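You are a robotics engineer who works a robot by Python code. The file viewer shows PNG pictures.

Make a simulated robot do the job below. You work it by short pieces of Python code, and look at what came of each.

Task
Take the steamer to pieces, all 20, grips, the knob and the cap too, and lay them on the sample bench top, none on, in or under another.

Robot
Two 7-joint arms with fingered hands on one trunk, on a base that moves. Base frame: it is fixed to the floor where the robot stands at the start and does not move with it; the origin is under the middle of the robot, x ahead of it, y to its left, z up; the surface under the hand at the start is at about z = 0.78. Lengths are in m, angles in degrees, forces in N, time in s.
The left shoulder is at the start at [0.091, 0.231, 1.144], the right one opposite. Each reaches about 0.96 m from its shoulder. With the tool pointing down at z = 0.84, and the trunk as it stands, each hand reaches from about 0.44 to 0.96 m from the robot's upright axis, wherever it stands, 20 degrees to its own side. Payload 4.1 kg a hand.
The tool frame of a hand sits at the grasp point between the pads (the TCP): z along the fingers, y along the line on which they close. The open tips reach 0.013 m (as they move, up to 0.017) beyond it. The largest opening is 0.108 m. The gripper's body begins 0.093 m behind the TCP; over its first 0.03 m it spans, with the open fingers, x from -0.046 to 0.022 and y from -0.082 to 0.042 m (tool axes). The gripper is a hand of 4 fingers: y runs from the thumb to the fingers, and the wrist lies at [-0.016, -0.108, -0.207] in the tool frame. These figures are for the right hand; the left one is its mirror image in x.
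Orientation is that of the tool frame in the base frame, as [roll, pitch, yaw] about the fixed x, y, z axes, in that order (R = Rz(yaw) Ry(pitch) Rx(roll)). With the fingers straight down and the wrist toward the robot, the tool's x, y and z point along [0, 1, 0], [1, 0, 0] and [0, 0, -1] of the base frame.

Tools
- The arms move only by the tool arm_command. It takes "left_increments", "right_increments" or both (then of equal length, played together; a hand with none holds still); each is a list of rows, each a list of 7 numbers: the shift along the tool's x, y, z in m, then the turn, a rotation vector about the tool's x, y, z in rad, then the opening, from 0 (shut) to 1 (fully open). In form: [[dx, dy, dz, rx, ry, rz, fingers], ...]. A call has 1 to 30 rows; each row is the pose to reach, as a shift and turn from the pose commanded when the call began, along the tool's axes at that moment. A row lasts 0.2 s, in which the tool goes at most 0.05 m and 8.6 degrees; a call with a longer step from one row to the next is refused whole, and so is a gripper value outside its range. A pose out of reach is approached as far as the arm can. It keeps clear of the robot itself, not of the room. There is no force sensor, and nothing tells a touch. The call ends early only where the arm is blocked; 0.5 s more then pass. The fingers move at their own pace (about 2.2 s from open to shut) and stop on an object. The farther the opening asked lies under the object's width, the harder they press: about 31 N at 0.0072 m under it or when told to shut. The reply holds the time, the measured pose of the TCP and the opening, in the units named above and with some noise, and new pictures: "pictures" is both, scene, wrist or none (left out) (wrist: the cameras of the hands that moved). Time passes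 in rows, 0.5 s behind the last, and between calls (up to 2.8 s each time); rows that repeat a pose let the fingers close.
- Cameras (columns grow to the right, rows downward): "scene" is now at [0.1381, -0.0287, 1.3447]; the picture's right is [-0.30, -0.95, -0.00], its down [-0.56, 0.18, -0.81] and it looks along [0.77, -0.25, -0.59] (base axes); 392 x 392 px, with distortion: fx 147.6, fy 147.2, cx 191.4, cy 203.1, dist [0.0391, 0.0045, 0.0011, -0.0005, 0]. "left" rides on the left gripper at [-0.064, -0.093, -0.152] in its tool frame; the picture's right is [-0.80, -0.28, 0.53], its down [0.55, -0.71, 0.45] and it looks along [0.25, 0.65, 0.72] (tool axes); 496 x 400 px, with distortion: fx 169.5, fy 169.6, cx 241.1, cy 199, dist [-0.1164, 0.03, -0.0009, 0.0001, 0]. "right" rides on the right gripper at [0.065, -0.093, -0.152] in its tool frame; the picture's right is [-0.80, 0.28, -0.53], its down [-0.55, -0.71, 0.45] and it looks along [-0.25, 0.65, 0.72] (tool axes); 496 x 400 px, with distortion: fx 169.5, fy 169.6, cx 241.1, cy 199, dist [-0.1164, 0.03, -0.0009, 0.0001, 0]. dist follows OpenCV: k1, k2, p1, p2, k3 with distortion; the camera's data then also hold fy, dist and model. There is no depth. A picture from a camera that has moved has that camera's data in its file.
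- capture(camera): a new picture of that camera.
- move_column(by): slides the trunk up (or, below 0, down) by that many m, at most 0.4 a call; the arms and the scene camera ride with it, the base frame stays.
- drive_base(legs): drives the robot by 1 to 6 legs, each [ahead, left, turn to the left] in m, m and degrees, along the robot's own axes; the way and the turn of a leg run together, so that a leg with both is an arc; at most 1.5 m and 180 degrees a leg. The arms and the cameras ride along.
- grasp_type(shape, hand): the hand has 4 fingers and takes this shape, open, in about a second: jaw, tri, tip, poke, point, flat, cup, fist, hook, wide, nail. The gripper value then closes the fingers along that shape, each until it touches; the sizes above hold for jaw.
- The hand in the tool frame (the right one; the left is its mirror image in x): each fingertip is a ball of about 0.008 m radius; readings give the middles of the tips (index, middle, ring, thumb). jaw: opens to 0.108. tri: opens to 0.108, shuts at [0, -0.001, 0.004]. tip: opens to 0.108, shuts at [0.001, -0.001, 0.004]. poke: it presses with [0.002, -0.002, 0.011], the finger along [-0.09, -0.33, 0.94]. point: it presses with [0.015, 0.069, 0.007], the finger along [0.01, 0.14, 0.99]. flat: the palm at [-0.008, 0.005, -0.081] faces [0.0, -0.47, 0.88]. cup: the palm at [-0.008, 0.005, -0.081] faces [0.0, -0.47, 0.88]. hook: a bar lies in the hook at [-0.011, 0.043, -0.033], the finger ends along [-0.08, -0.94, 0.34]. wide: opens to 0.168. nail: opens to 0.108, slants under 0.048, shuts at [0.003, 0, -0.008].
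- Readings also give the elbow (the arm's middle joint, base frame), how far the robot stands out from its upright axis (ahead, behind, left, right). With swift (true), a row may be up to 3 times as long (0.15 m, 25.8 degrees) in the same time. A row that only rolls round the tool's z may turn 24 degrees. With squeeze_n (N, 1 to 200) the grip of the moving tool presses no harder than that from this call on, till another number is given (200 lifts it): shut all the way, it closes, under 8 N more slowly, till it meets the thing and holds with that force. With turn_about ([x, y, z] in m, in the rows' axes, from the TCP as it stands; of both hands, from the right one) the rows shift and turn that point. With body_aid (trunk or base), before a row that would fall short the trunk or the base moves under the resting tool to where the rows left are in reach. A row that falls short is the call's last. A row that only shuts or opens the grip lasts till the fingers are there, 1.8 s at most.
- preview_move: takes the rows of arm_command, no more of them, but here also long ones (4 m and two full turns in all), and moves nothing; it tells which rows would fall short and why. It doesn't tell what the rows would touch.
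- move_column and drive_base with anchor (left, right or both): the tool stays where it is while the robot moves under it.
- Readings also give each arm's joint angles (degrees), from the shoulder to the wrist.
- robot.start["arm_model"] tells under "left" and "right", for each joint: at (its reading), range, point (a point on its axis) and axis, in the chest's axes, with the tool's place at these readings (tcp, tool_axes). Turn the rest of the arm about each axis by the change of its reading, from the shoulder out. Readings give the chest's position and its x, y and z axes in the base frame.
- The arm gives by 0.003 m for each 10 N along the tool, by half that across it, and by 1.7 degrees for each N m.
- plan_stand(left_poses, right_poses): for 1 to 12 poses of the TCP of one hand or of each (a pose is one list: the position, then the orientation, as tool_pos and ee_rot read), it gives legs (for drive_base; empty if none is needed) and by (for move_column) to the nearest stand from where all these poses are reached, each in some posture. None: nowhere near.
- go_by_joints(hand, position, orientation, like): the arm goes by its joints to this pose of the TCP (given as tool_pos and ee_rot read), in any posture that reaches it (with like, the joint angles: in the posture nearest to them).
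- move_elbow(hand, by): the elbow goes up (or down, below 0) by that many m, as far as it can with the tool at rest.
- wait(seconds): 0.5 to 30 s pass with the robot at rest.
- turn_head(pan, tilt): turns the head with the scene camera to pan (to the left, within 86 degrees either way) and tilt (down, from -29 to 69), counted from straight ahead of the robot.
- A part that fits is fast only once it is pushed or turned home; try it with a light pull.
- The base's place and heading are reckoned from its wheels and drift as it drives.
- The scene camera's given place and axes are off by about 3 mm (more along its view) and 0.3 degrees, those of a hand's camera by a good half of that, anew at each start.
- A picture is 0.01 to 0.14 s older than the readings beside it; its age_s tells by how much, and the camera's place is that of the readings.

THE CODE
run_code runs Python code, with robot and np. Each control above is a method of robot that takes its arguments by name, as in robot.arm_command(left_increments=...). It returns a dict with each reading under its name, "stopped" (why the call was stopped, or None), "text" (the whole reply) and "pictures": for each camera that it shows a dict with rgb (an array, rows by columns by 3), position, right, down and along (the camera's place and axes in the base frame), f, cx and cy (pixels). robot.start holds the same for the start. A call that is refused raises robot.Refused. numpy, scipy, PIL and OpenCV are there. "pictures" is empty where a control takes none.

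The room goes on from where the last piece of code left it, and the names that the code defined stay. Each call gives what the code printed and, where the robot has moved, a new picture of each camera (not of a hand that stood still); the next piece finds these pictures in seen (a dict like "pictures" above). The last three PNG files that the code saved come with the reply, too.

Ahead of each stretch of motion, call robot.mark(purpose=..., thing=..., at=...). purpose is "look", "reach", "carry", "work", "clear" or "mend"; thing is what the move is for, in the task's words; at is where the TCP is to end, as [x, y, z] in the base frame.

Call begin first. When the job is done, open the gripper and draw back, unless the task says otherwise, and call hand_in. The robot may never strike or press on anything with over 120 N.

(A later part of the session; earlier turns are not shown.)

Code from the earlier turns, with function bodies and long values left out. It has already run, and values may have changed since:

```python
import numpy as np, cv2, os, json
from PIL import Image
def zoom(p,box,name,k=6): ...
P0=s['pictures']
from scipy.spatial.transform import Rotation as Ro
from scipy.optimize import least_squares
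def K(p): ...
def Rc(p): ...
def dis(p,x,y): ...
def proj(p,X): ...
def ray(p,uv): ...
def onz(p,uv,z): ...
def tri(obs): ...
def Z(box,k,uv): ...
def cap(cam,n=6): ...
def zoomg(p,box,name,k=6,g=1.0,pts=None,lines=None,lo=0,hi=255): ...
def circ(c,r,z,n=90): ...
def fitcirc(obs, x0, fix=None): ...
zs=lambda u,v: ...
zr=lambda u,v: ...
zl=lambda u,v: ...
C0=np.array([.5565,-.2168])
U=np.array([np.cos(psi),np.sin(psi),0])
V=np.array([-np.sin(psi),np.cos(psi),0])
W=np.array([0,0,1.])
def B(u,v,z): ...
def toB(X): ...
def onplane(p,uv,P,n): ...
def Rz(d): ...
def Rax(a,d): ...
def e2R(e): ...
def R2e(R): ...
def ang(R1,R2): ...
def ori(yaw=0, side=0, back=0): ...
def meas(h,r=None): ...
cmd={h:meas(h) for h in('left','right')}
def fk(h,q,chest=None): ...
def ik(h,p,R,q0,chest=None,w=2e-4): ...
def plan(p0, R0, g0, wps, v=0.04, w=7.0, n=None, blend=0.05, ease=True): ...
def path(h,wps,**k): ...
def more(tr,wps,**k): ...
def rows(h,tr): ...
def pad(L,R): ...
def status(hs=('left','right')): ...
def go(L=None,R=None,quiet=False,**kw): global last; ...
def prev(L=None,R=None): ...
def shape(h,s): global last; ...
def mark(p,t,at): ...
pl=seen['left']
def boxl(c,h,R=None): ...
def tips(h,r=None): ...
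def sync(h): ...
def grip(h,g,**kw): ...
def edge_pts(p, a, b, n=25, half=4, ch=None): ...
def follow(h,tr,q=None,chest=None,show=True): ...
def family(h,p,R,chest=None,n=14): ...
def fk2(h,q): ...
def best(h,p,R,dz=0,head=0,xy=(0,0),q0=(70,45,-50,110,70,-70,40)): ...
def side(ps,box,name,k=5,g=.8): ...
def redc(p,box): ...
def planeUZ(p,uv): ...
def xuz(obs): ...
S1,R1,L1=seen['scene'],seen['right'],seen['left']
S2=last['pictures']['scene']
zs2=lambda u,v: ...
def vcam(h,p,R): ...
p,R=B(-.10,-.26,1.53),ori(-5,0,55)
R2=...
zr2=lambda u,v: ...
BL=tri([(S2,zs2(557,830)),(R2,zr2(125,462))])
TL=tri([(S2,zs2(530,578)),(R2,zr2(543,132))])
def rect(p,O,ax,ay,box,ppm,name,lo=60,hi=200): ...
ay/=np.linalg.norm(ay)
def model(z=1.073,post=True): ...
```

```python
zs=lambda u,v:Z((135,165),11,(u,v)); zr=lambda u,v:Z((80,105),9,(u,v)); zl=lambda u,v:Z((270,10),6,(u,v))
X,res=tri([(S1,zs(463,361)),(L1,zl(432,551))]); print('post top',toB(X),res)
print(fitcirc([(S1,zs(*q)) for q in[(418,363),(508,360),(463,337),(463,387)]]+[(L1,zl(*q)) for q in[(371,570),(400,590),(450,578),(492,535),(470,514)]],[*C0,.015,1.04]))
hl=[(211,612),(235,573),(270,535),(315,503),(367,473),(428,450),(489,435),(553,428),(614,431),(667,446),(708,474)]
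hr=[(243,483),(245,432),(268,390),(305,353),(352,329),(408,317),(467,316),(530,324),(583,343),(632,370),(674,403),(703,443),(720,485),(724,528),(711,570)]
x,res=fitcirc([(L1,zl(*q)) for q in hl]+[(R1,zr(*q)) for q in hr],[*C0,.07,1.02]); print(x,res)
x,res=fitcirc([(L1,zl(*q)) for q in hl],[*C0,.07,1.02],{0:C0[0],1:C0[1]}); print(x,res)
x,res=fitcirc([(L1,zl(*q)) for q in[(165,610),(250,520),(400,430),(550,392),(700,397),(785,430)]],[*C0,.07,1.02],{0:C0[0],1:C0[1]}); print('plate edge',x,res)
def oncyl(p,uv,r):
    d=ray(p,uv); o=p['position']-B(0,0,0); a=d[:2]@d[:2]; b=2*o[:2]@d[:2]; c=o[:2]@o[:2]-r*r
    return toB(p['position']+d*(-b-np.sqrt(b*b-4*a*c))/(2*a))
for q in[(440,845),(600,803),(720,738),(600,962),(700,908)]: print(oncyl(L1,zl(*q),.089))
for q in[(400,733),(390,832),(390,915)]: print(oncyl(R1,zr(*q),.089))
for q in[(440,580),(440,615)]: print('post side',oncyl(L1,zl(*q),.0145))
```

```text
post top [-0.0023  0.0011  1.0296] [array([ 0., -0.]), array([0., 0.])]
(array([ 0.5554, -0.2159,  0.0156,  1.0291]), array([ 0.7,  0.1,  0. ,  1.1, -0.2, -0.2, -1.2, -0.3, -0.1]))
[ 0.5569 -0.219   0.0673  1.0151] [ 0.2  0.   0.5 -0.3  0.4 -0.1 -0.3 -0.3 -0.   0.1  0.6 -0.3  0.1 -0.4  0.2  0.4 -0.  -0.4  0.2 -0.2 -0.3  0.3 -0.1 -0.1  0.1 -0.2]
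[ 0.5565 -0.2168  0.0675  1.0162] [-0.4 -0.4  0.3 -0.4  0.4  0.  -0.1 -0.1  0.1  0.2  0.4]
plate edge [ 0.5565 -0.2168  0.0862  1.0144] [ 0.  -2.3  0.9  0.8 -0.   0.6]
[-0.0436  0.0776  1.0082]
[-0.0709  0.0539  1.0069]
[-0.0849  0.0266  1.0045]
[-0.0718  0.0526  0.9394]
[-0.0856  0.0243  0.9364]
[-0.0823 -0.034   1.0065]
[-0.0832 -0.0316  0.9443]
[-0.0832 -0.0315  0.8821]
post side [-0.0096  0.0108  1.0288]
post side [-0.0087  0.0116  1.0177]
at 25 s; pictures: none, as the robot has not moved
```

```python
mark('reach','the top right grip',B(0,-.115,1.059))
last=robot.turn_head(pan=-6,tilt=42)
shape('right','tri')
sync('left');sync('right')
trL=path('left',[(B(-.03,.17,1.125),ori(-30),.55),(B(0,0,1.125),ori(-60),.48),(B(0,0,1.045),None,None)],blend=.04,v=.035)
trR=path('right',[(B(-.09,-.18,1.30),ori(0,0,20),.85),(B(0,-.115,1.16),ori(0),.68),(B(0,-.115,1.09),None,None)],blend=.06)
print(len(trL),len(trR))
trL=path('left',[(B(-.03,.17,1.125),ori(-30),.55),(B(0,0,1.125),ori(-60),.48),(B(0,0,1.045),None,None)],blend=.04,v=.035,n=len(trR))
r=prev(trL,trR)
if 'every row is in reach' in r['text']:
    go(trL,trR)
    pL,pR=cap('left',1),cap('right',1)
    ls=model()+[circ(B(0,0,0),.015,1.0295)]
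    zoomg(pL,(190,120,390,340),'a.png',5,.8,lines=ls,pts=np.r_[tips('left'),tips('right')])
    zoomg(pR,(110,150,300,340),'b.png',6,.8,lines=ls,pts=np.r_[tips('left'),tips('right')])
```

```text
tri 0.1054 [[0.0103, 0.0617, 0.0043], [-0.01, 0.063, 0.0038], [-0.0267, -0.0087, -0.0549], [-0.0065, -0.0612, 0.0015]]
12 14
every row is in reach
left fingertips at the last pose, as now bent (base frame): [[0.56, -0.261, 1.042], [0.578, -0.255, 1.042], [0.581, -0.202, 1.106], [0.549, -0.174, 1.043]]
right fingertips at the last pose, as now bent (base frame): [[0.592, -0.333, 1.085], [0.588, -0.353, 1.085], [0.516, -0.353, 1.144], [0.469, -0.322, 1.087]]
t 31.3
left B [0.0018 0.0012 1.0461] err mm [1.8 1.2 1.1] rot [-0.2 -0.2  0.3] w 0.0525 q [84.4, 29.4, -54.6, 102.4, 73.8, -74.9, 29.4] elb [-0.142   0.4131  1.1377]
right B [-0.0002 -0.1168  1.0886] err mm [-0.2 -1.8 -1.4] rot [-0.1  0.   0.2] w 0.0737 q [71.8, 68.0, -43.1, 125.6, 69.3, -94.2, 67.9] elb [-0.2751 -0.3988  1.1615]
at 31 s; pictures: scene, right, left, a.png, b.png
```

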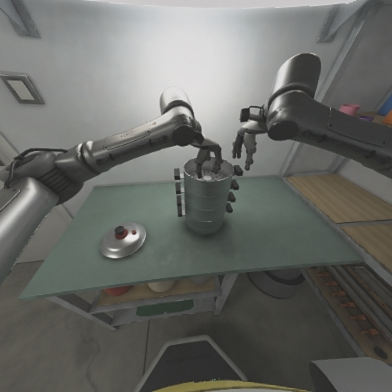

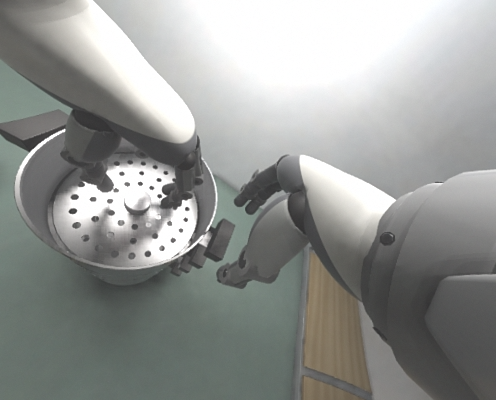

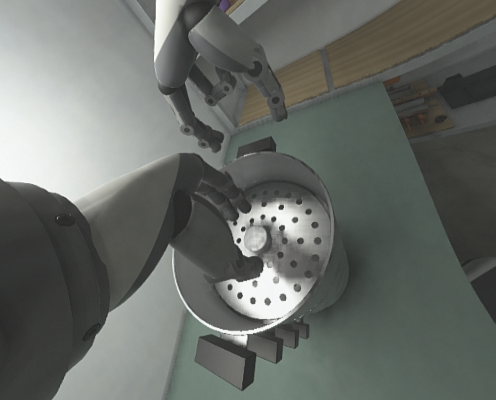

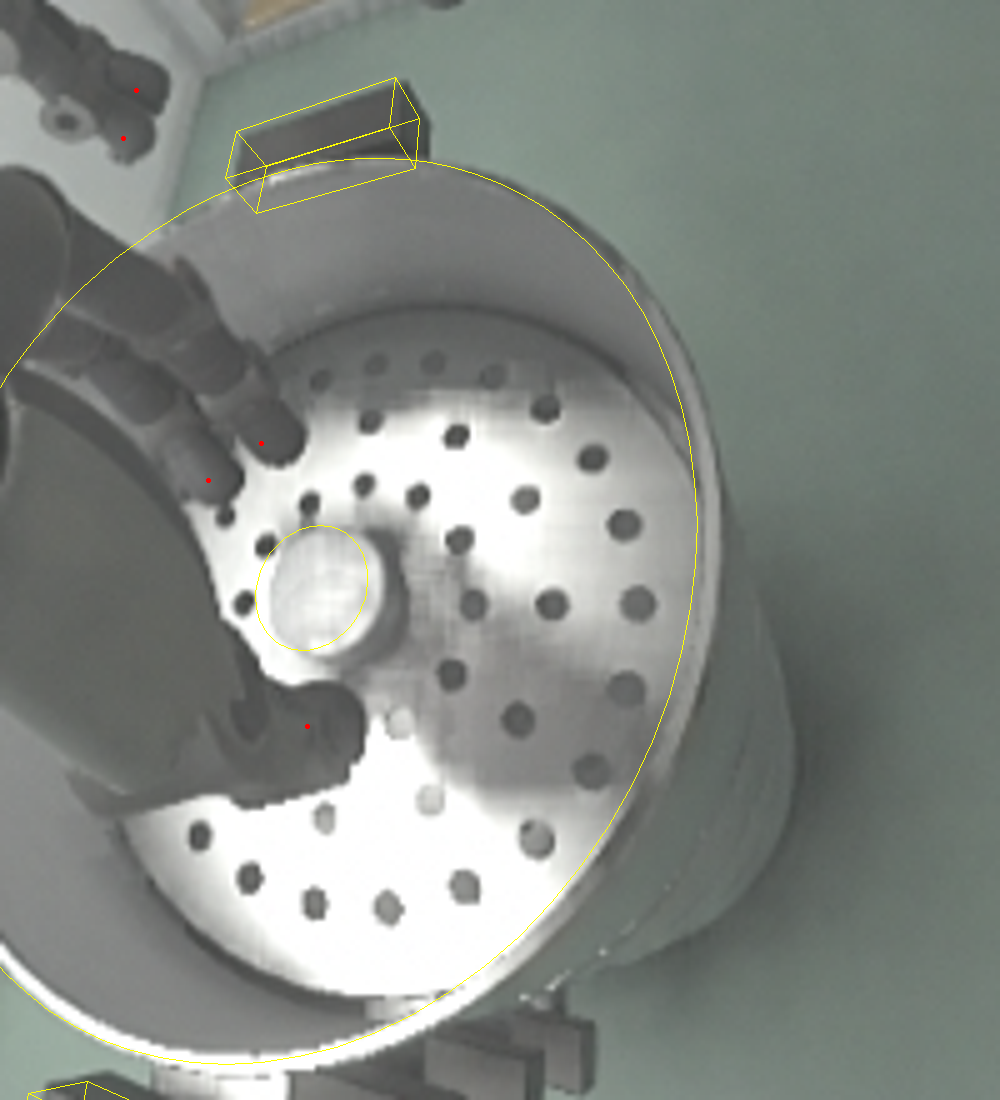

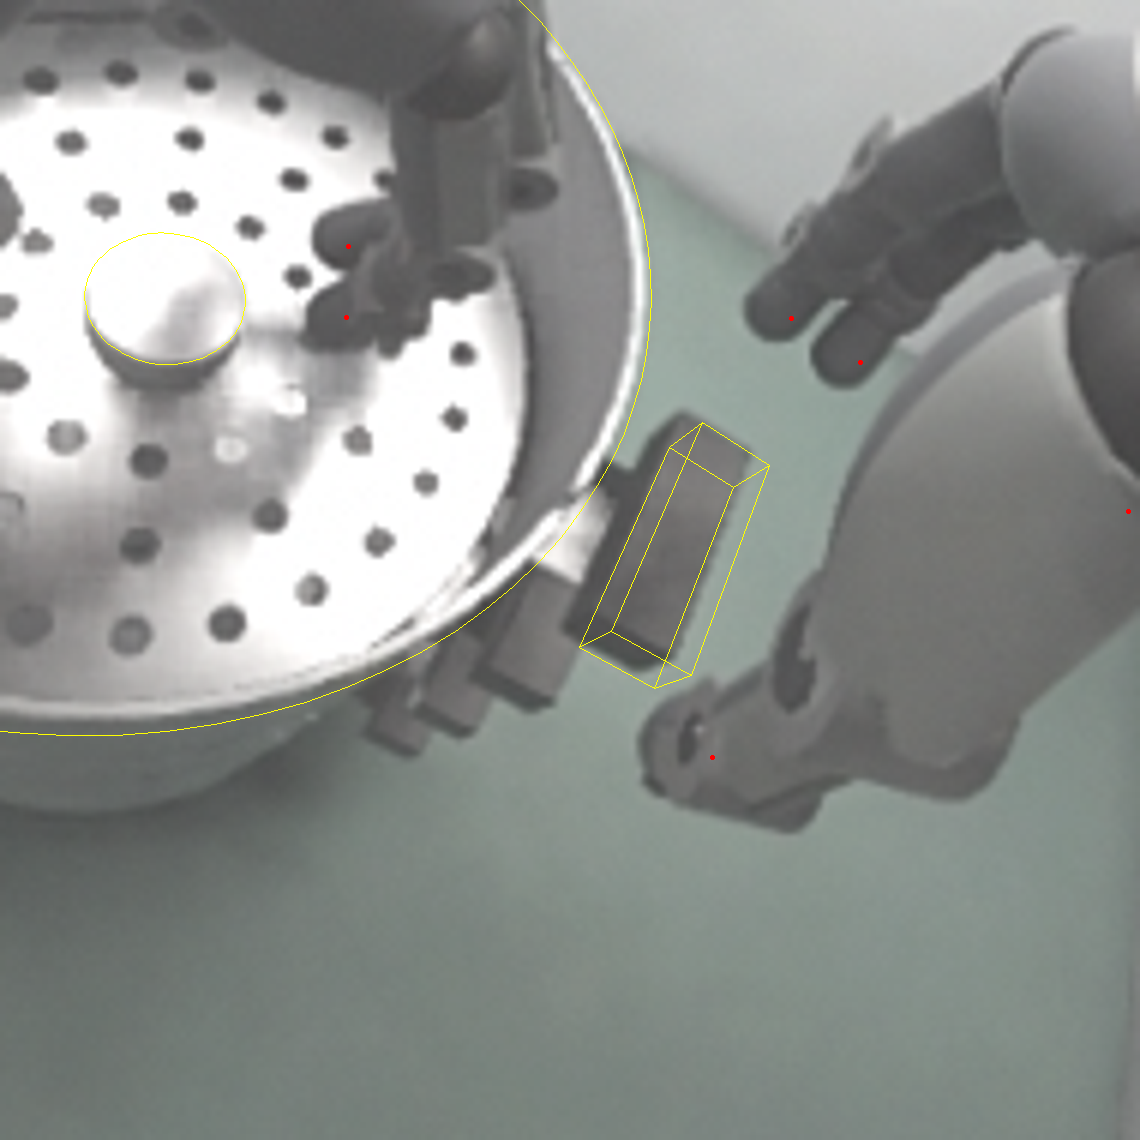

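```python
def blobs(p,z,c=(0,0),rmax=.074,rmin=.024):
    g=p['rgb'].astype(np.float32).mean(2); bg=cv2.morphologyEx(g,cv2.MORPH_CLOSE,np.ones((9,9),np.uint8)); d=(bg-g)/(bg+1)
    n,lab,st,ce=cv2.connectedComponentsWithStats((d>.25).astype(np.uint8)); out=[]
    for i in range(1,n):
        if 3<=st[i,4]<=60 and max(st[i,2],st[i,3])<=9 and st[i,4]>.55*st[i,2]*st[i,3]:
            m=cv2.dilate((lab==i).astype(np.uint8),np.ones((3,3),np.uint8))*np.clip(d-.08,0,1); ys,xs=np.nonzero(m); w=m[ys,xs]; uv=np.array([xs@w,ys@w])/w.sum()
            if ray(p,uv)[2]<-.1:
                b=toB(onz(p,uv,z))[:2]-np.array(c)
                if rmin<np.hypot(*b)<rmax: out.append((uv,b))
    return out
for nm,p in[('pL',pL),('pR',pR)]:
    o=blobs(p,1.0155); print(nm,sorted([(round(float(np.hypot(*b))*1000),round(float(np.degrees(np.arctan2(b[1],b[0]))))) for uv,b in o]))
zoomg(pL,(185,320,275,400),'a.png',11,.8)
zoomg(pR,(185,205,255,285),'b.png',12,.8)
zoomg(pL,(225,125,295,175),'c.png',14,.8)
```

```text
pL [(28, -33), (28, 1), (30, 110), (31, -97), (33, -126), (35, 152), (36, 122), (49, -94), (50, 94), (51, -124), (52, -153), (52, 72), (52, 123), (53, 152), (53, 180), (66, 63), (67, 78), (68, 93), (69, -137), (69, 108), (69, 123), (69, 151), (70, -166), (70, -152), (70, 137), (71, 180), (72, 149)]
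pR [(30, -179), (30, -149), (31, -29), (31, 29), (31, 59), (31, 119), (32, 1), (38, -90), (39, -105), (40, 102), (47, -119), (48, -149), (48, -89), (48, 120), (48, 150), (49, -60), (49, 0), (49, 30), (49, 59), (65, -149), (65, -135), (65, 104), (65, 135), (65, 150), (65, 166), (66, -119), (66, -104), (66, -89), (66, -74), (66, -59), (66, -14), (66, 45), (66, 60), (66, 120), (67, 0), (67, 15), (67, 30)]
at 31 s; pictures: a.png, b.png, c.png
```

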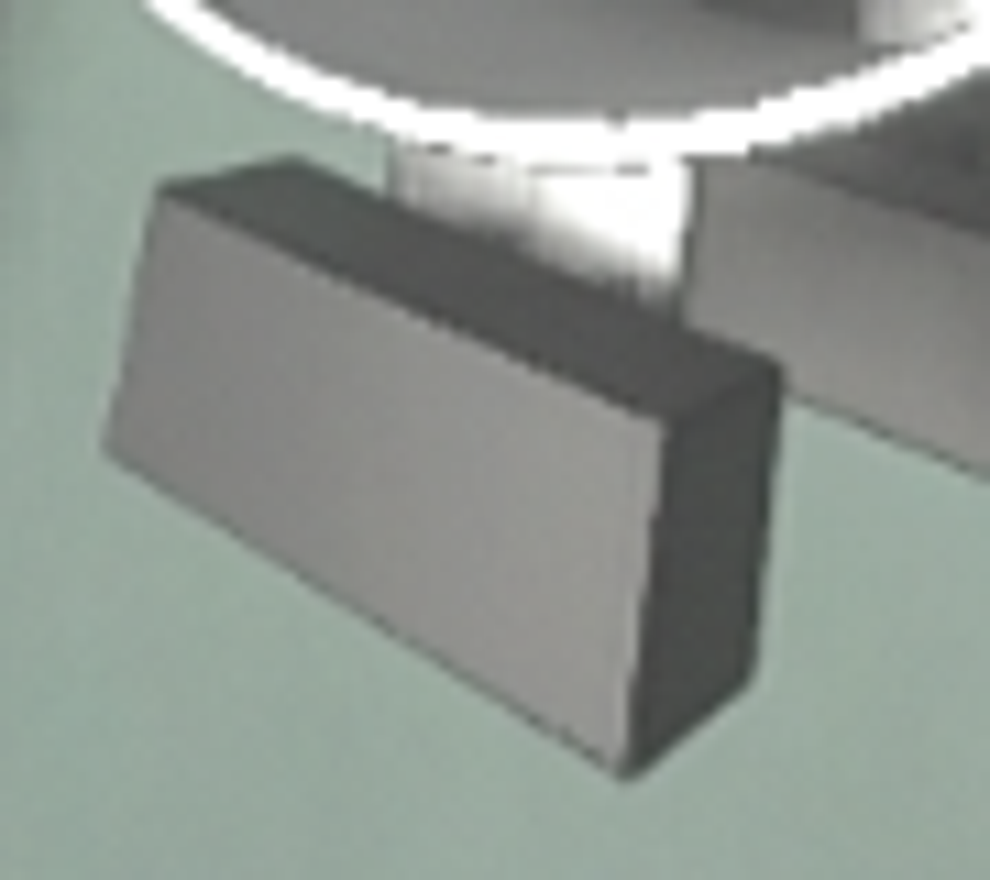

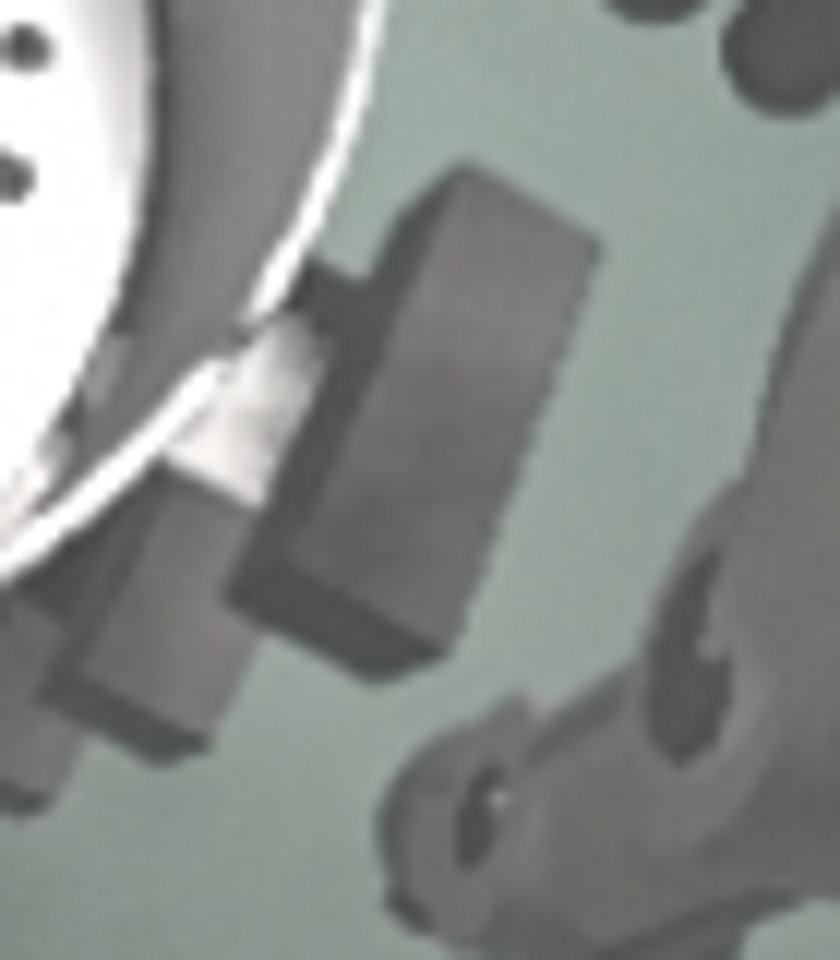

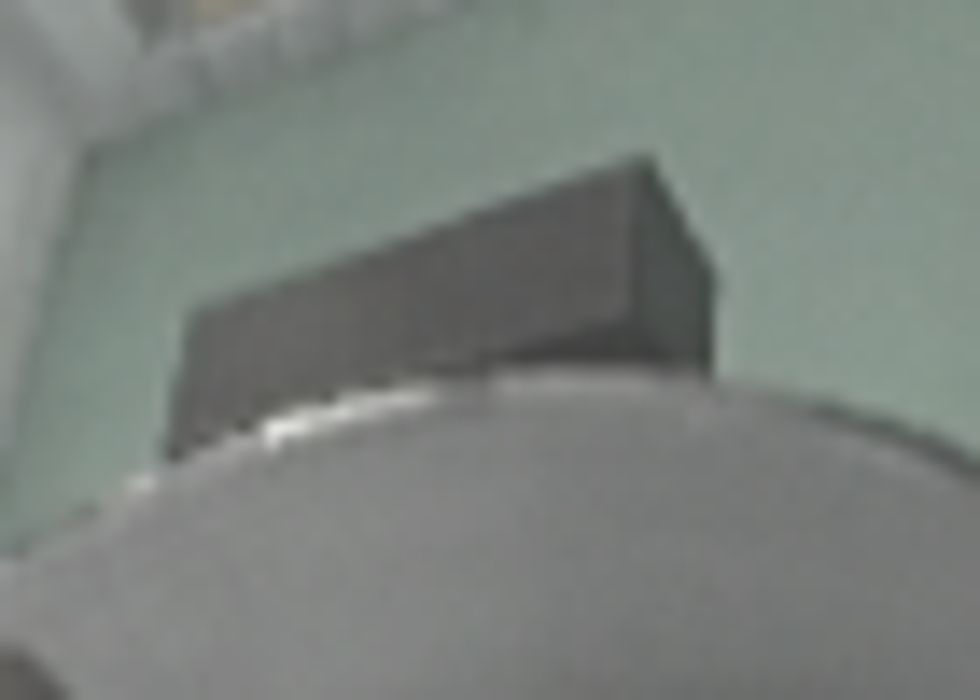

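```python
OFF={'scene':np.zeros(6),'left':np.zeros(6),'right':np.zeros(6)}
def corr(p,o):
    q=dict(p); R=Rc(p); q['position']=p['position']+R@o[:3]; R2=R@Ro.from_rotvec(o[3:]).as_matrix(); q['right'],q['down'],q['along']=R2.T; return q
# grip corner key: (side, far(+1)/near(-1), outer 1/inner 0, top 1/bottom 0)
views=[]
def add(p,cam,st,box,k,gs,holes=None): views.append((p,cam,st,[(key,np.array(Z(box,k,uv))) for key,uv in gs],holes or []))
add(P0['scene'],'scene',0,(165,165),11,[((1,-1,1,1),(75,368)),((1,-1,0,1),(132,368)),((1,-1,1,0),(80,411)),((1,-1,0,0),(132,411)),((1,1,1,1),(80,287)),((1,1,0,1),(132,287)),((-1,-1,1,1),(847,340)),((-1,-1,1,0),(840,380)),((-1,-1,0,0),(788,381)),((-1,1,1,1),(797,259)),((-1,1,0,1),(743,263))])
add(P0['right'],'right',0,(100,135),9,[((1,-1,1,1),(92,157)),((1,-1,0,1),(142,207)),((1,1,1,1),(262,85)),((1,1,0,1),(308,133)),((-1,-1,1,1),(752,806)),((-1,-1,0,1),(703,757)),((-1,1,1,1),(874,688)),((-1,1,0,1),(830,645))])
add(P0['left'],'left',0,(360,225),13,[((1,1,1,1),(197,328)),((1,1,0,1),(335,287)),((1,-1,1,1),(380,697)),((1,-1,0,1),(535,658))])
add(pl,'left',0,(215,180),7,[((-1,1,1,1),(642,52)),((-1,1,0,1),(606,111)),((-1,-1,1,1),(831,117)),((-1,-1,0,1),(793,181)),((-1,-1,0,0),(804,209)),((1,1,1,1),(103,905)),((1,1,0,1),(143,845)),((1,-1,1,1),(243,1076)),((1,-1,0,1),(288,1008)),((1,-1,0,0),(319,1000))])
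def hol(p,c=(0,0)):
    out=[]
    for uv,b in blobs(p,1.0155,c):
        r=np.hypot(*b); a=np.degrees(np.arctan2(b[1],b[0])); i=int(np.argmin(np.abs(r-np.array([.031,.049,.067])))); st=(30,30,15)[i]; aa=round(a/st)*st
        if abs(r-(.031,.049,.067)[i])<.0025 and abs(a-aa)<4: out.append((i,aa,uv))
    return out
add(pL,'left',1,(185,320),11,[((1,1,1,1),(101,447)),((1,1,0,1),(158,186)),((1,1,0,0),(297,153)),((1,-1,1,1),(625,786)),((1,-1,0,1),(668,424)),((1,-1,0,0),(783,364)),((1,-1,1,0),(756,685))],hol(pL,(-.003,.001)))
views[-1][3].extend([(k_,np.array(Z((225,125),14,uv))) for k_,uv in[((-1,1,1,1),(192,309)),((-1,-1,1,1),(647,152)),((-1,-1,0,1),(633,317)),((-1,-1,1,0),(718,266))]])
add(pR,'right',1,(185,205),12,[((-1,1,0,1),(466,157)),((-1,1,1,1),(603,242)),((-1,-1,1,1),(454,652)),((-1,-1,0,1),(283,556)),((-1,-1,0,0),(222,600)),((-1,-1,1,0),(372,687))],hol(pR))
add(L1,'left',1,(270,10),6,[((1,1,1,1),(58,781)),((1,1,0,1),(102,724)),((1,-1,1,1),(226,820)),((1,-1,1,0),(243,868)),((-1,-1,1,1),(806,61))],hol(L1))
add(R1,'right',1,(80,105),9,[((1,-1,1,1),(52,167)),((1,1,1,1),(203,94)),((1,1,0,1),(259,130)),((-1,1,1,1),(921,580)),((-1,-1,1,1),(836,684))],hol(R1))
add(S1,'scene',1,(135,165),11,[((1,1,1,1),(83,300)),((1,1,0,1),(139,294)),((1,-1,1,0),(101,423)),((1,-1,0,0),(157,415)),((-1,1,1,1),(768,196)),((-1,-1,1,1),(822,262)),((-1,-1,1,0),(818,301))])
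print([len(v[4]) for v in views])
def unpack(x): return x[:6].reshape(2,3),x[6:11],x[11:18],dict(zip(('scene','left','right'),x[18:36].reshape(3,6))),x[36:].reshape(-1,6)
def resid(x,show=False):
    ps,gd,hd_,off,pe=unpack(x); o=[]
    for i,(p,cam,st,gs,hs) in enumerate(views):
        q=corr(p,off[cam]+pe[i]); Rs=Rz(np.degrees(ps[st,2])); c=B(ps[st,0],ps[st,1],0)
        X=[c+Rs@(U*f*gd[0]+V*s*gd[1+ou])+W*gd[4-tp] for (s,f,ou,tp),uv in gs]
        X+=[c+Rs@(U*(hd_[4]+hd_[1+k]*np.cos(np.radians(a)+hd_[6]))+V*(hd_[5]+hd_[1+k]*np.sin(np.radians(a)+hd_[6])))+W*hd_[0] for k,a,uv in hs]
        e=proj(q,np.array(X))-np.array([uv for _,uv in gs]+[h[2] for h in hs]); o+=list(e.ravel()/.35)
        if show: print(cam,st,np.sqrt((e**2).mean()).round(2))
        o+=list(pe[i]/np.array([.0005]*3+[.0012]*3))
    for cam in off: o+=list(off[cam]/np.array([.002,.002,.003,.0035,.0035,.0035])/(1 if cam=='scene' else .6))
    o+=list(hd_[4:6]/.0005); o+=list((ps[1]-ps[0])/np.array([.003,.003,.006]))
    return np.array(o)
x0=np.r_[np.zeros(6),.025,.106,.124,1.061,1.045,1.0155,.031,.049,.067,0,0,0,np.zeros(18),np.zeros(6*len(views))]
r=least_squares(resid,x0,x_scale=.001,loss='soft_l1'); resid(r.x,True); ps,gd,hd_,off,pe=unpack(r.x)
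print(ps,gd,hd_,off,sep='\n'); print(pe*1000)
```

```text
[0, 0, 0, 0, 25, 34, 21, 13, 0]
scene 0 0.23
right 0 0.23
left 0 0.27
left 0 0.52
left 1 0.51
right 1 0.23
left 1 0.19
right 1 0.28
scene 1 0.18
[[ 0.0018  0.0004  0.0022]
 [ 0.002  -0.0003  0.0019]]
[0.0254 0.1048 0.1239 1.0582 1.0416]
[ 1.0123  0.0321  0.05    0.0681 -0.0002  0.0003 -0.0002]
{'scene': array([ 0.    ,  0.001 ,  0.0028, -0.0008, -0.0003, -0.0013]), 'left': array([-0.0004,  0.0006,  0.0027, -0.001 , -0.0009,  0.0004]), 'right': array([ 0.0027,  0.0004, -0.0048, -0.001 , -0.0002,  0.0002])}
[[ 0.0561  0.0818 -0.0085 -0.1981  0.1792  0.0603]
 [ 0.147   0.0465 -0.1695 -0.0243 -0.0064  0.1396]
 [-0.2964 -0.0422  0.2277  0.2161 -0.8604  0.1203]
 [ 0.6833  0.1741  0.6682 -0.0082  0.3209 -0.3336]
 [-2.2348 -0.1676 -0.6452 -0.0786 -0.3782  0.4443]
 [ 0.6812 -0.0029  0.0893 -0.3668  0.8335  0.8929]
 [ 0.3153  0.1368 -0.0983 -0.4477  0.519  -0.0865]
 [-0.4999  0.0295 -0.0578  0.0858 -0.9675 -1.0544]
 [-0.0554 -0.0265  0.0665  0.1078 -0.2164 -0.2067]]
at 31 s; pictures: none, as the robot has not moved
```

```python
OFF={k:v.copy() for k,v in off.items()}
def cc(cam): return corr(cap(cam,1),OFF[cam])
mark('work','hold the top tier down',B(0,0,1.026))
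go(L=path('left',[(B(0,0,1.020),None,None)],v=.01)); print(last['left_fingertips'])
print(toB(tips('left')[0]),toB(tips('left')[1]),toB(tips('left')[3])); status(['right'])
def model2(du=.002,dv=0,zt=1.058,sides=(1,-1)):
    ls=[circ(B(du,dv,0),.09,zt+.012),circ(B(du,dv,0),.015,zt-.032)]
    for s_ in sides: ls+=boxl(B(du,dv+s_*.1144,zt-.008),np.array([.0254,.0095,.008]))
    return ls
pL2,pR2=cc('left'),cc('right')
zoomg(pL2,(170,90,370,400),'a.png',4,.8,lines=model2(),pts=np.r_[tips('left'),tips('right')])
zoomg(pR2,(110,150,300,340),'b.png',6,.8,lines=model2(),pts=np.r_[tips('left'),tips('right')])
```

```text
t 32.4
left B [ 0.0002 -0.0005  1.0236] err mm [ 0.2 -0.5  3.6] rot [-0.3 -0.2  0.3] w 0.0525 q [82.4, 28.8, -55.9, 103.1, 71.3, -73.6, 29.8] elb [-0.1435  0.4157  1.1233]
[[-0.0087, 0.0336, 0.0037], [0.0081, 0.0334, 0.0039], [0.0279, -0.0073, -0.0599], [0.0038, -0.0344, 0.0029]]
[ 0.0097 -0.0339  1.0201] [ 0.0241 -0.0252  1.0199] [-0.0138  0.0311  1.0205]
right B [-0.0004 -0.1164  1.0891] err mm [-0.4 -1.4 -0.9] rot [-0.1  0.   0.2] w 0.0737 q [71.8, 68.0, -43.1, 125.6, 69.3, -94.2, 67.9] elb [-0.2751 -0.3988  1.1615]
at 32 s; pictures: scene, left, a.png, b.png
```

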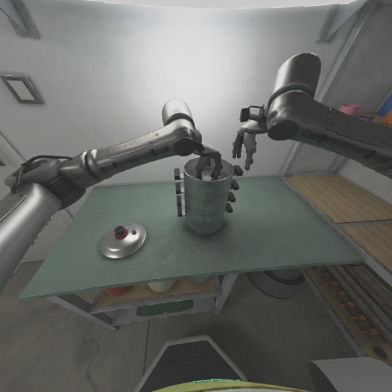

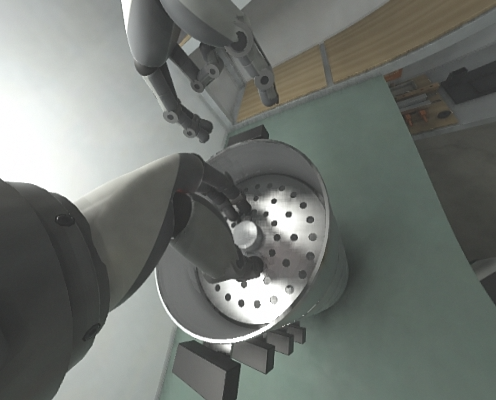

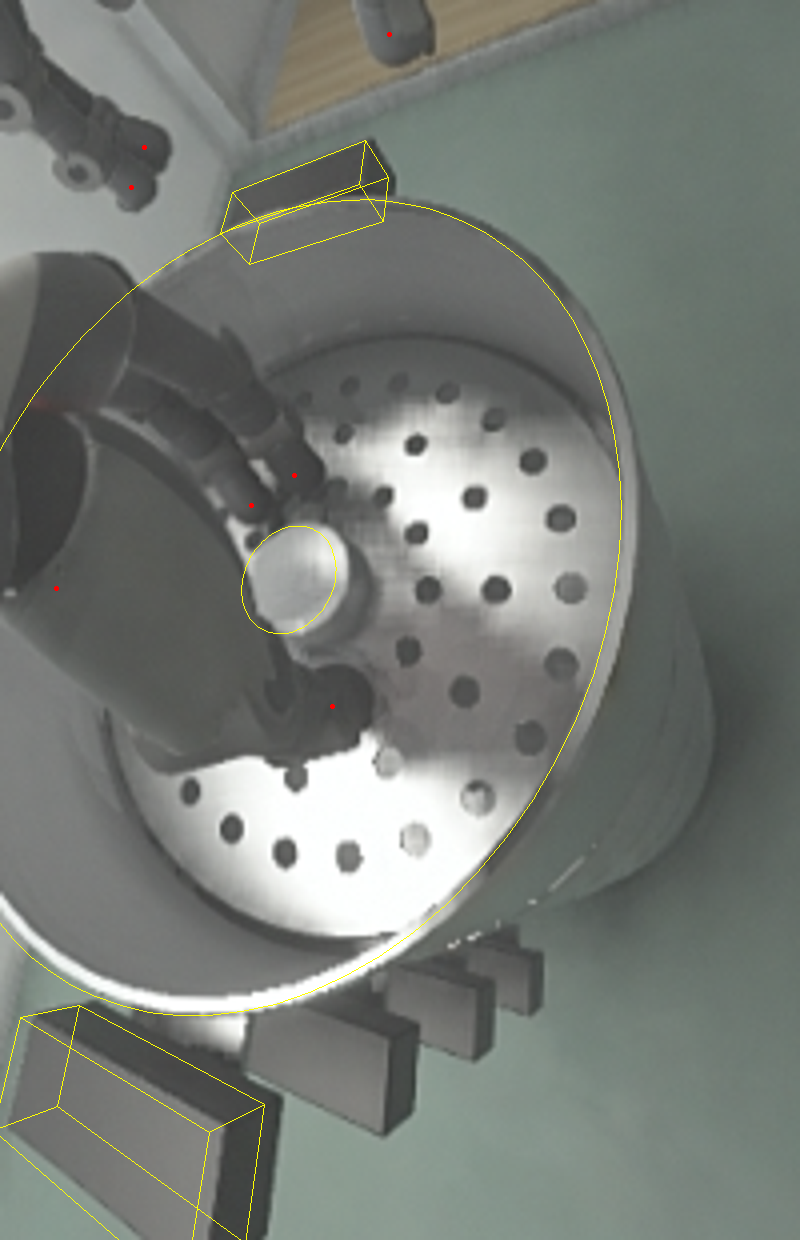

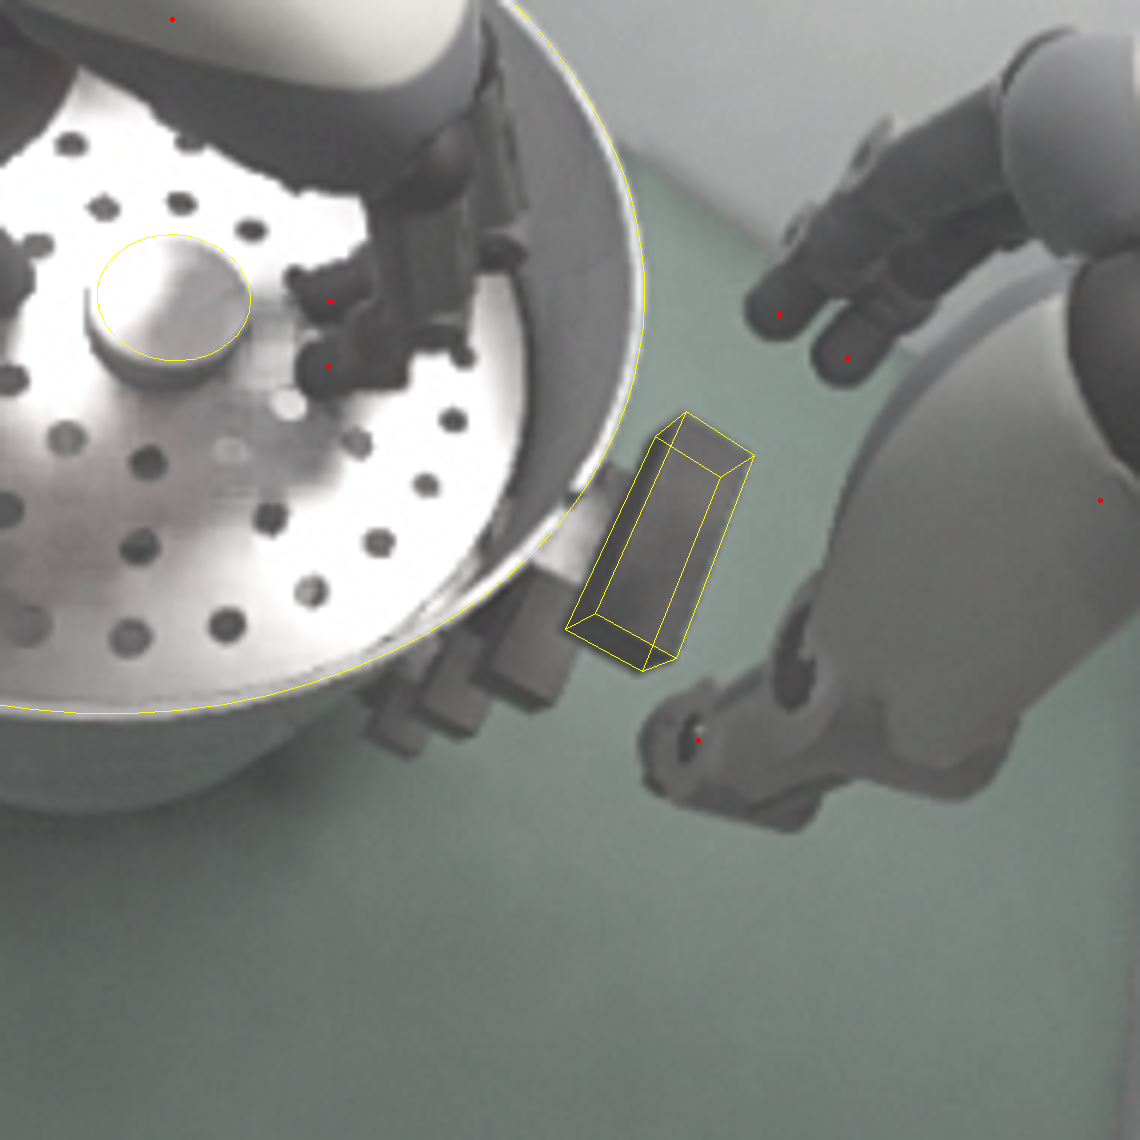

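```python
sync('right')
DU=.002
mark('reach','the top right grip',B(DU,-.1144,1.056))
go(L=path('left',[(B(0,0,1.016),None,None)],n=3),R=path('right',[(B(DU,-.1144,1.056),ori(0),.62)],v=.015))
grip('right',0,squeeze_n=30); print(last['right_fingertips'])
pa=cc('right')
mark('work','pull the top right grip off',B(DU,-.1144,1.09))
go(R=path('right',[(B(DU,-.1144,1.062),None,None)],n=2)); status(['left']); print(last['right_fingertips'])
pb=cc('right'); side([pa,pb],(150,160,290,300),'a.png',5)
```

```text
t 34.4
left B [ 0.0005 -0.0008  1.0234] err mm [ 0.5 -0.8  7.4] rot [-0.3 -0.2  0.3] w 0.0523 q [82.3, 28.8, -55.9, 102.9, 71.2, -73.4, 29.6] elb [-0.1435  0.4157  1.1233]
right B [ 0.0041 -0.1125  1.0551] err mm [ 2.1  1.9 -0.9] rot [-0.1  0.   0.1] w 0.0663 q [68.3, 66.9, -45.0, 126.4, 64.8, -92.1, 68.8] elb [-0.2717 -0.4024  1.1423]
t 35.7
right B [ 0.0035 -0.1123  1.0551] err mm [ 1.5  2.1 -0.9] rot [-0.1  0.   0.2] w 0.0467 q [68.3, 66.9, -45.0, 126.5, 64.9, -92.1, 68.9] elb [-0.2717 -0.4024  1.1423]
[[0.0088, 0.0297, 0.0036], [-0.0097, 0.0296, 0.0048], [-0.0266, -0.0065, -0.0613], [-0.0036, -0.0332, 0.0034]]
t 37.4
right B [ 0.0035 -0.1132  1.0624] err mm [1.5 1.2 0.4] rot [-0.1  0.  -0.2] w 0.0407 q [69.1, 67.0, -44.6, 126.2, 65.8, -92.7, 69.0] elb [-0.2705 -0.4028  1.1451]
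left B [ 0.0004 -0.0009  1.0235] err mm [ 0.4 -0.9  7.5] rot [-0.1 -0.4  0.1] w 0.0524 q [82.4, 28.7, -55.9, 102.8, 71.3, -73.5, 29.5] elb [-0.1447  0.4122  1.1249]
[[0.0098, 0.0293, 0.0037], [-0.0104, 0.0291, 0.0037], [-0.0273, -0.0045, -0.0707], [-0.0035, -0.0317, 0.0034]]
at 37 s; pictures: scene, right, a.png
```

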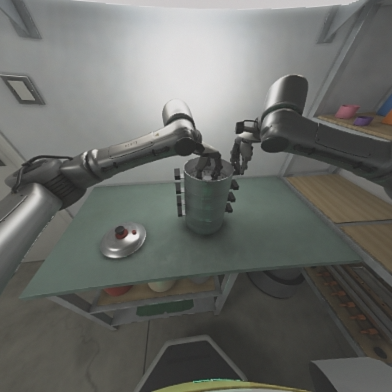

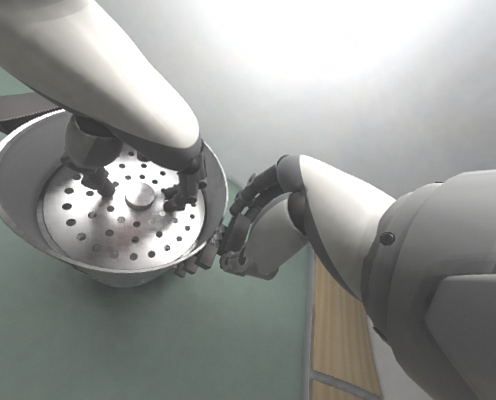

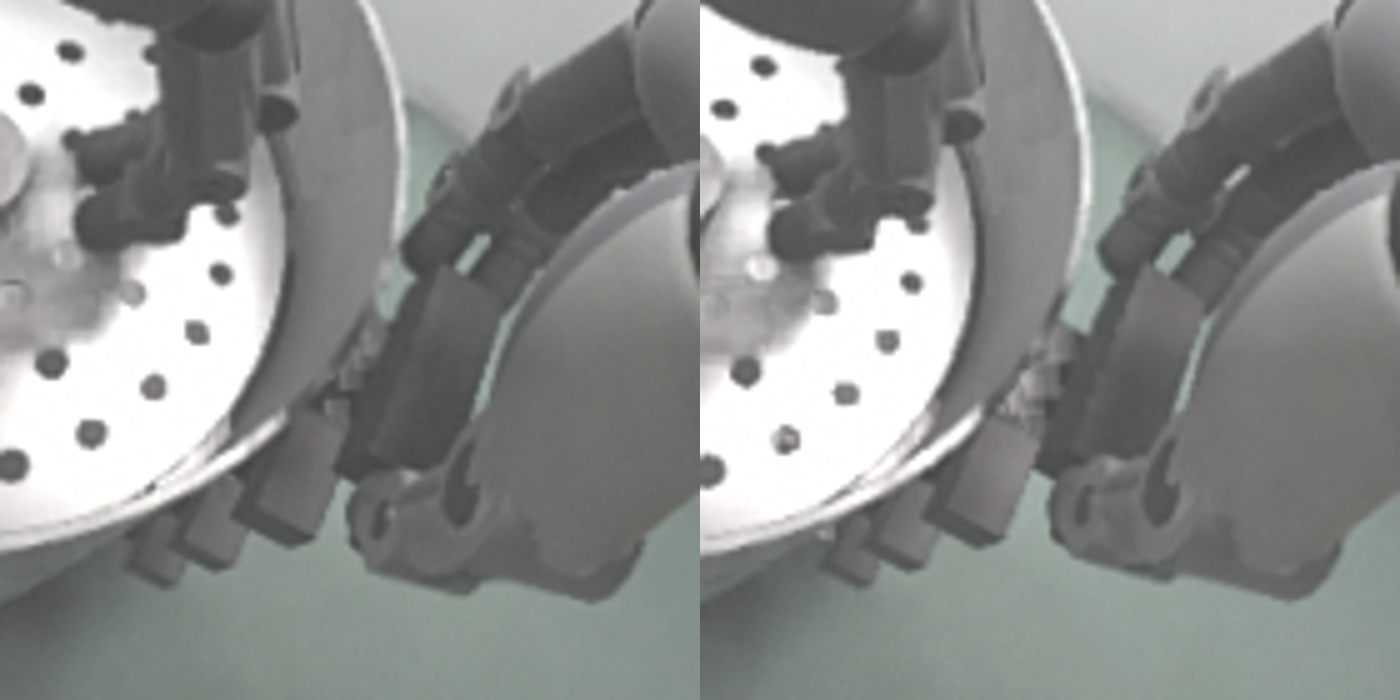

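```python
go(R=path('right',[(B(DU,-.1144,1.095),None,None)],v=.012)); status(['left']); print(last['right_fingertips'])
pc=cc('right'); zoomg(pc,(170,185,280,295),'a.png',8,.7)
zoomg(cc('left'),(205,75,300,165),'b.png',10,.7)
R1c,S1c=corr(R1,OFF['right']),corr(S1,OFF['scene'])
im1=zoomg(R1c,(230,240,380,400),'c.png',4,.8,lines=[[B(u,v,1.146) for u in np.linspace(-.4,.3,30)] for v in(-.55,-.6)])
im2=zoomg(S1c,(240,90,392,250),'c.png',4,.8,lines=[[B(u,v,1.146) for u in np.linspace(-.4,.3,30)] for v in(-.55,-.6)])
im=Image.new('RGB',(1210,640)); im.paste(im1,(0,0)); im.paste(im2,(600,0)); im.save('c.png')
```

```text
t 38.9
right B [ 0.0012 -0.1129  1.0942] err mm [-0.8  1.5 -0.8] rot [-0.1  0.  -0.2] w 0.04 q [72.5, 67.1, -43.0, 124.7, 69.4, -95.1, 68.1] elb [-0.269  -0.3958  1.1591]
left B [-0.0004 -0.0008  1.0235] err mm [-0.4 -0.8  7.5] rot [-0.1 -0.4  0.1] w 0.0525 q [82.4, 28.7, -55.9, 102.9, 71.3, -73.5, 29.6] elb [-0.1447  0.4122  1.1249]
[[0.0098, 0.0293, 0.0037], [-0.0088, 0.0293, 0.0035], [-0.0273, -0.0045, -0.0707], [-0.0035, -0.0317, 0.0034]]
at 39 s; pictures: scene, right, a.png, b.png, c.png
```

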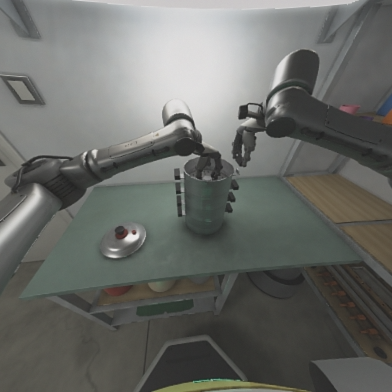

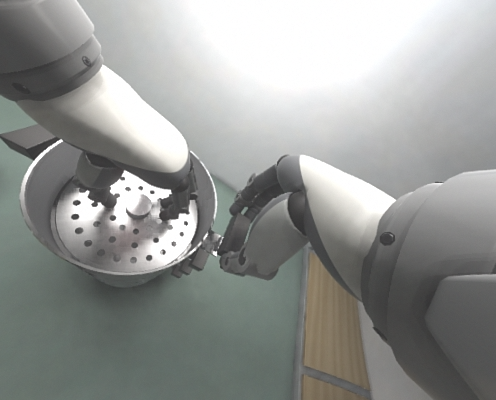

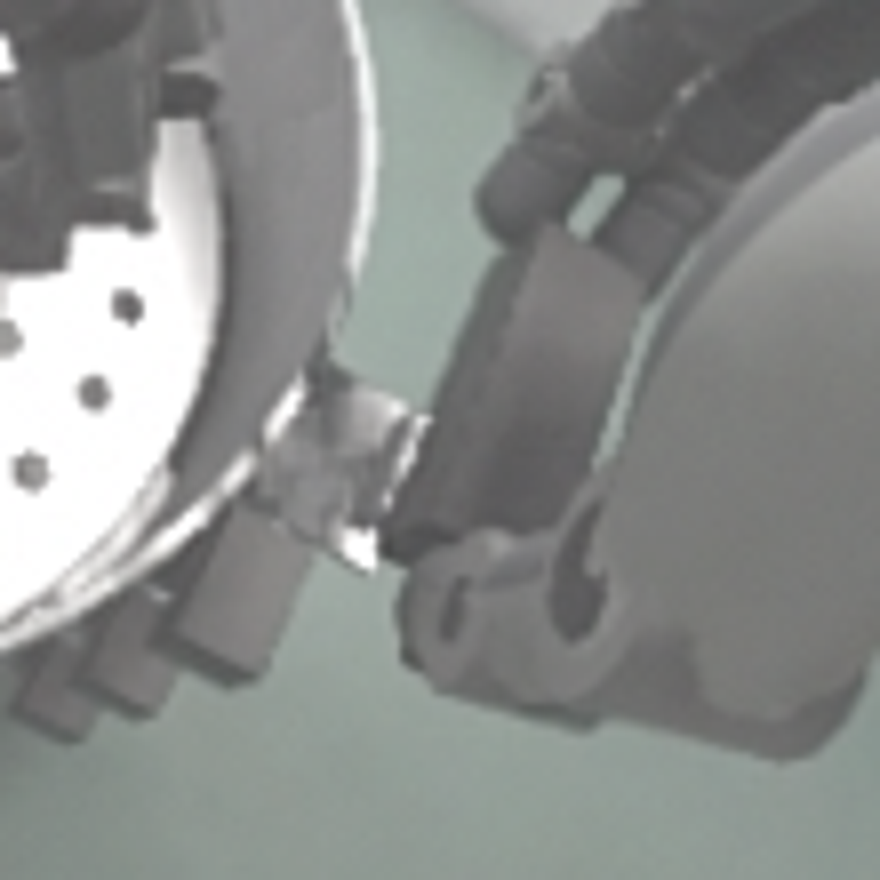

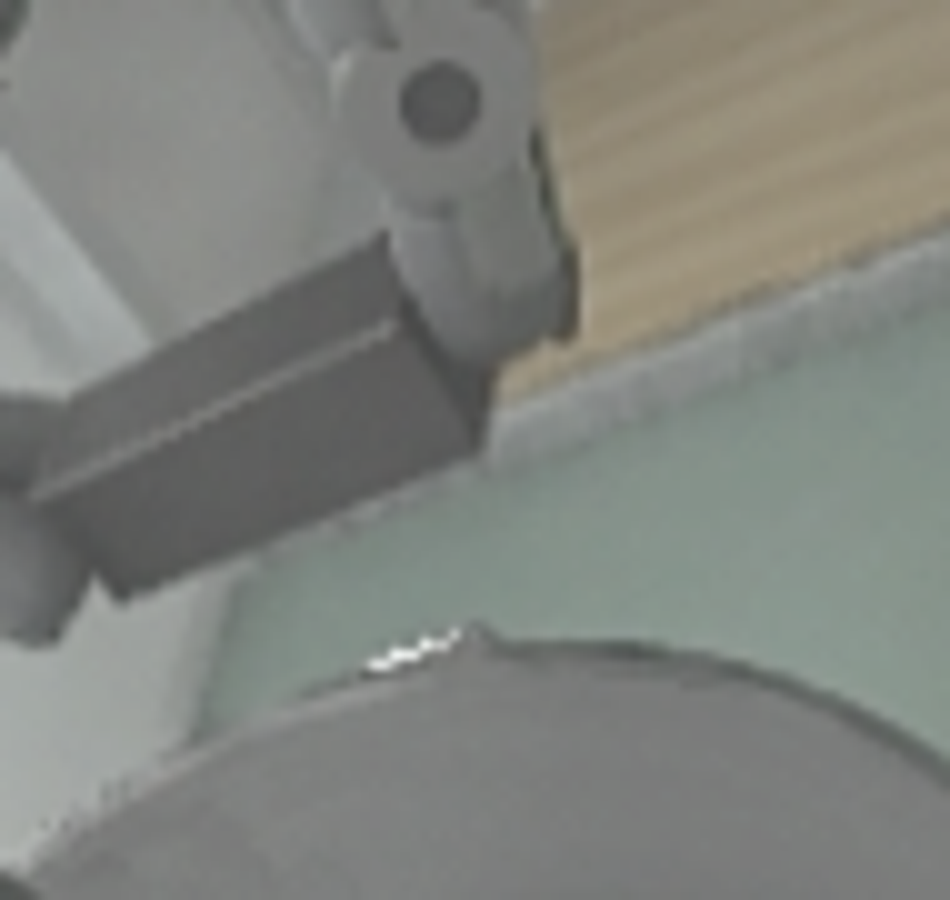

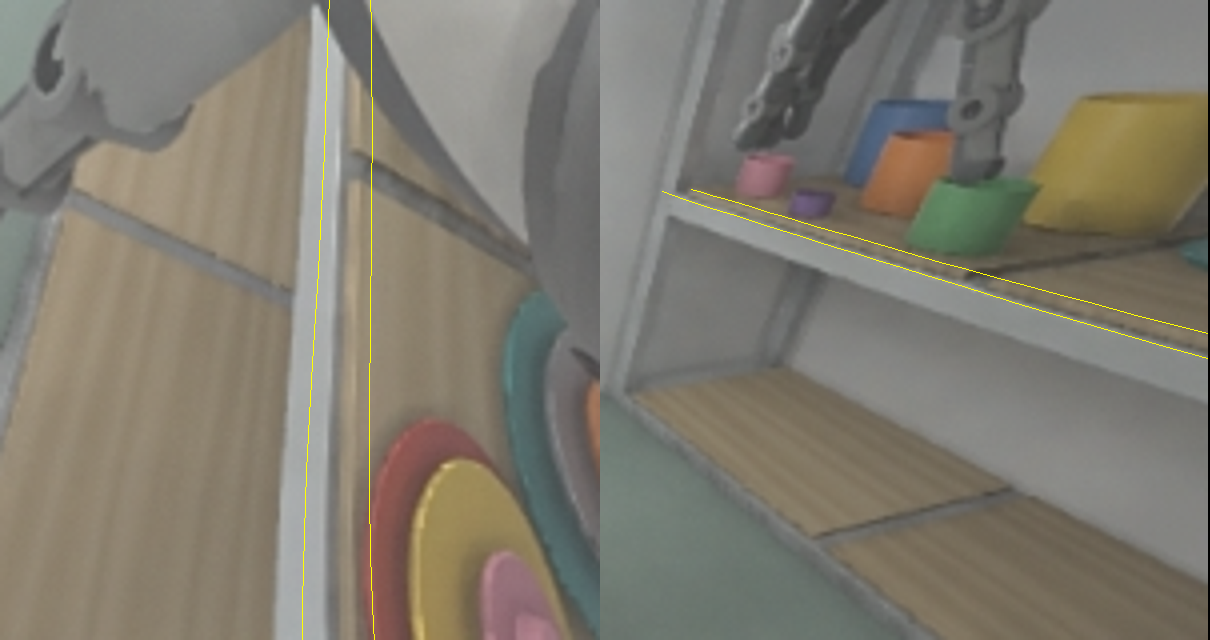

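```python
def adj(h,du=0,dv=0,dz=0):
    cmd[h]=(cmd[h][0]+du*U+dv*V+dz*W,cmd[h][1])
adj('right',dv=.0013,du=.0005)
GR=[B(-.13,-.29,0),B(-.13,-.24,0),B(-.13,-.19,0),B(-.13,-.14,0)]
mark('carry','the top right grip',GR[0]+W*.794)
trR=path('right',[(B(-.08,-.24,1.08),None,None),(GR[0]+W*.88,None,None),(GR[0]+W*.802,None,None)],blend=.08,v=.042)
trR=more(trR,[(GR[0]+W*.792,None,None)],n=2)
trL=path('left',[(B(0,0,1.11),None,.55),(B(DU,.1144,1.125),ori(0),.68),(B(DU,.1144,1.085),None,None)],blend=.035,v=.035)
print(len(trL),len(trR)); r=prev(trL,trR)
if 'every row is in reach' in r['text']:
    go(trL,trR); print(last['right_fingertips'])
    pL,pR=cc('left'),cc('right')
    zoomg(pL,(200,130,400,330),'a.png',5,.8,lines=model2(sides=(1,)),pts=tips('left'))
    zoomg(pR,(190,180,290,290),'b.png',8,.8,lines=boxl(GR[0]+W*.788,np.array([.0254,.0095,.008])),pts=tips('right'))
```

```text
14 15
every row is in reach
left fingertips at the last pose, as now bent (base frame): [[0.615, -0.122, 1.082], [0.621, -0.104, 1.082], [0.585, -0.078, 1.146], [0.553, -0.095, 1.083]]
right fingertips at the last pose, as now bent (base frame): [[0.393, -0.465, 0.788], [0.389, -0.484, 0.788], [0.351, -0.493, 0.863], [0.331, -0.464, 0.789]]
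t 42.4
left B [0.0026 0.1132 1.0845] err mm [ 0.6 -1.2 -0.5] rot [-0.1  0.  -0. ] w 0.0737 q [91.1, 39.2, -62.0, 115.3, 64.5, -100.2, 90.5] elb [-0.1586  0.458   1.2018]
right B [-0.1291 -0.2897  0.7947] err mm [0.9 0.3 2.7] rot [-0.2  0.  -0.2] w 0.0404 q [12.0, 91.2, -45.7, 133.4, 25.9, -47.3, 74.8] elb [-0.4951 -0.4967  1.1142]
[[0.0095, 0.0281, 0.0038], [-0.0088, 0.0293, 0.0035], [-0.0266, -0.0037, -0.0707], [-0.0033, -0.033, 0.0026]]
at 42 s; pictures: scene, right, left, a.png, b.png
```

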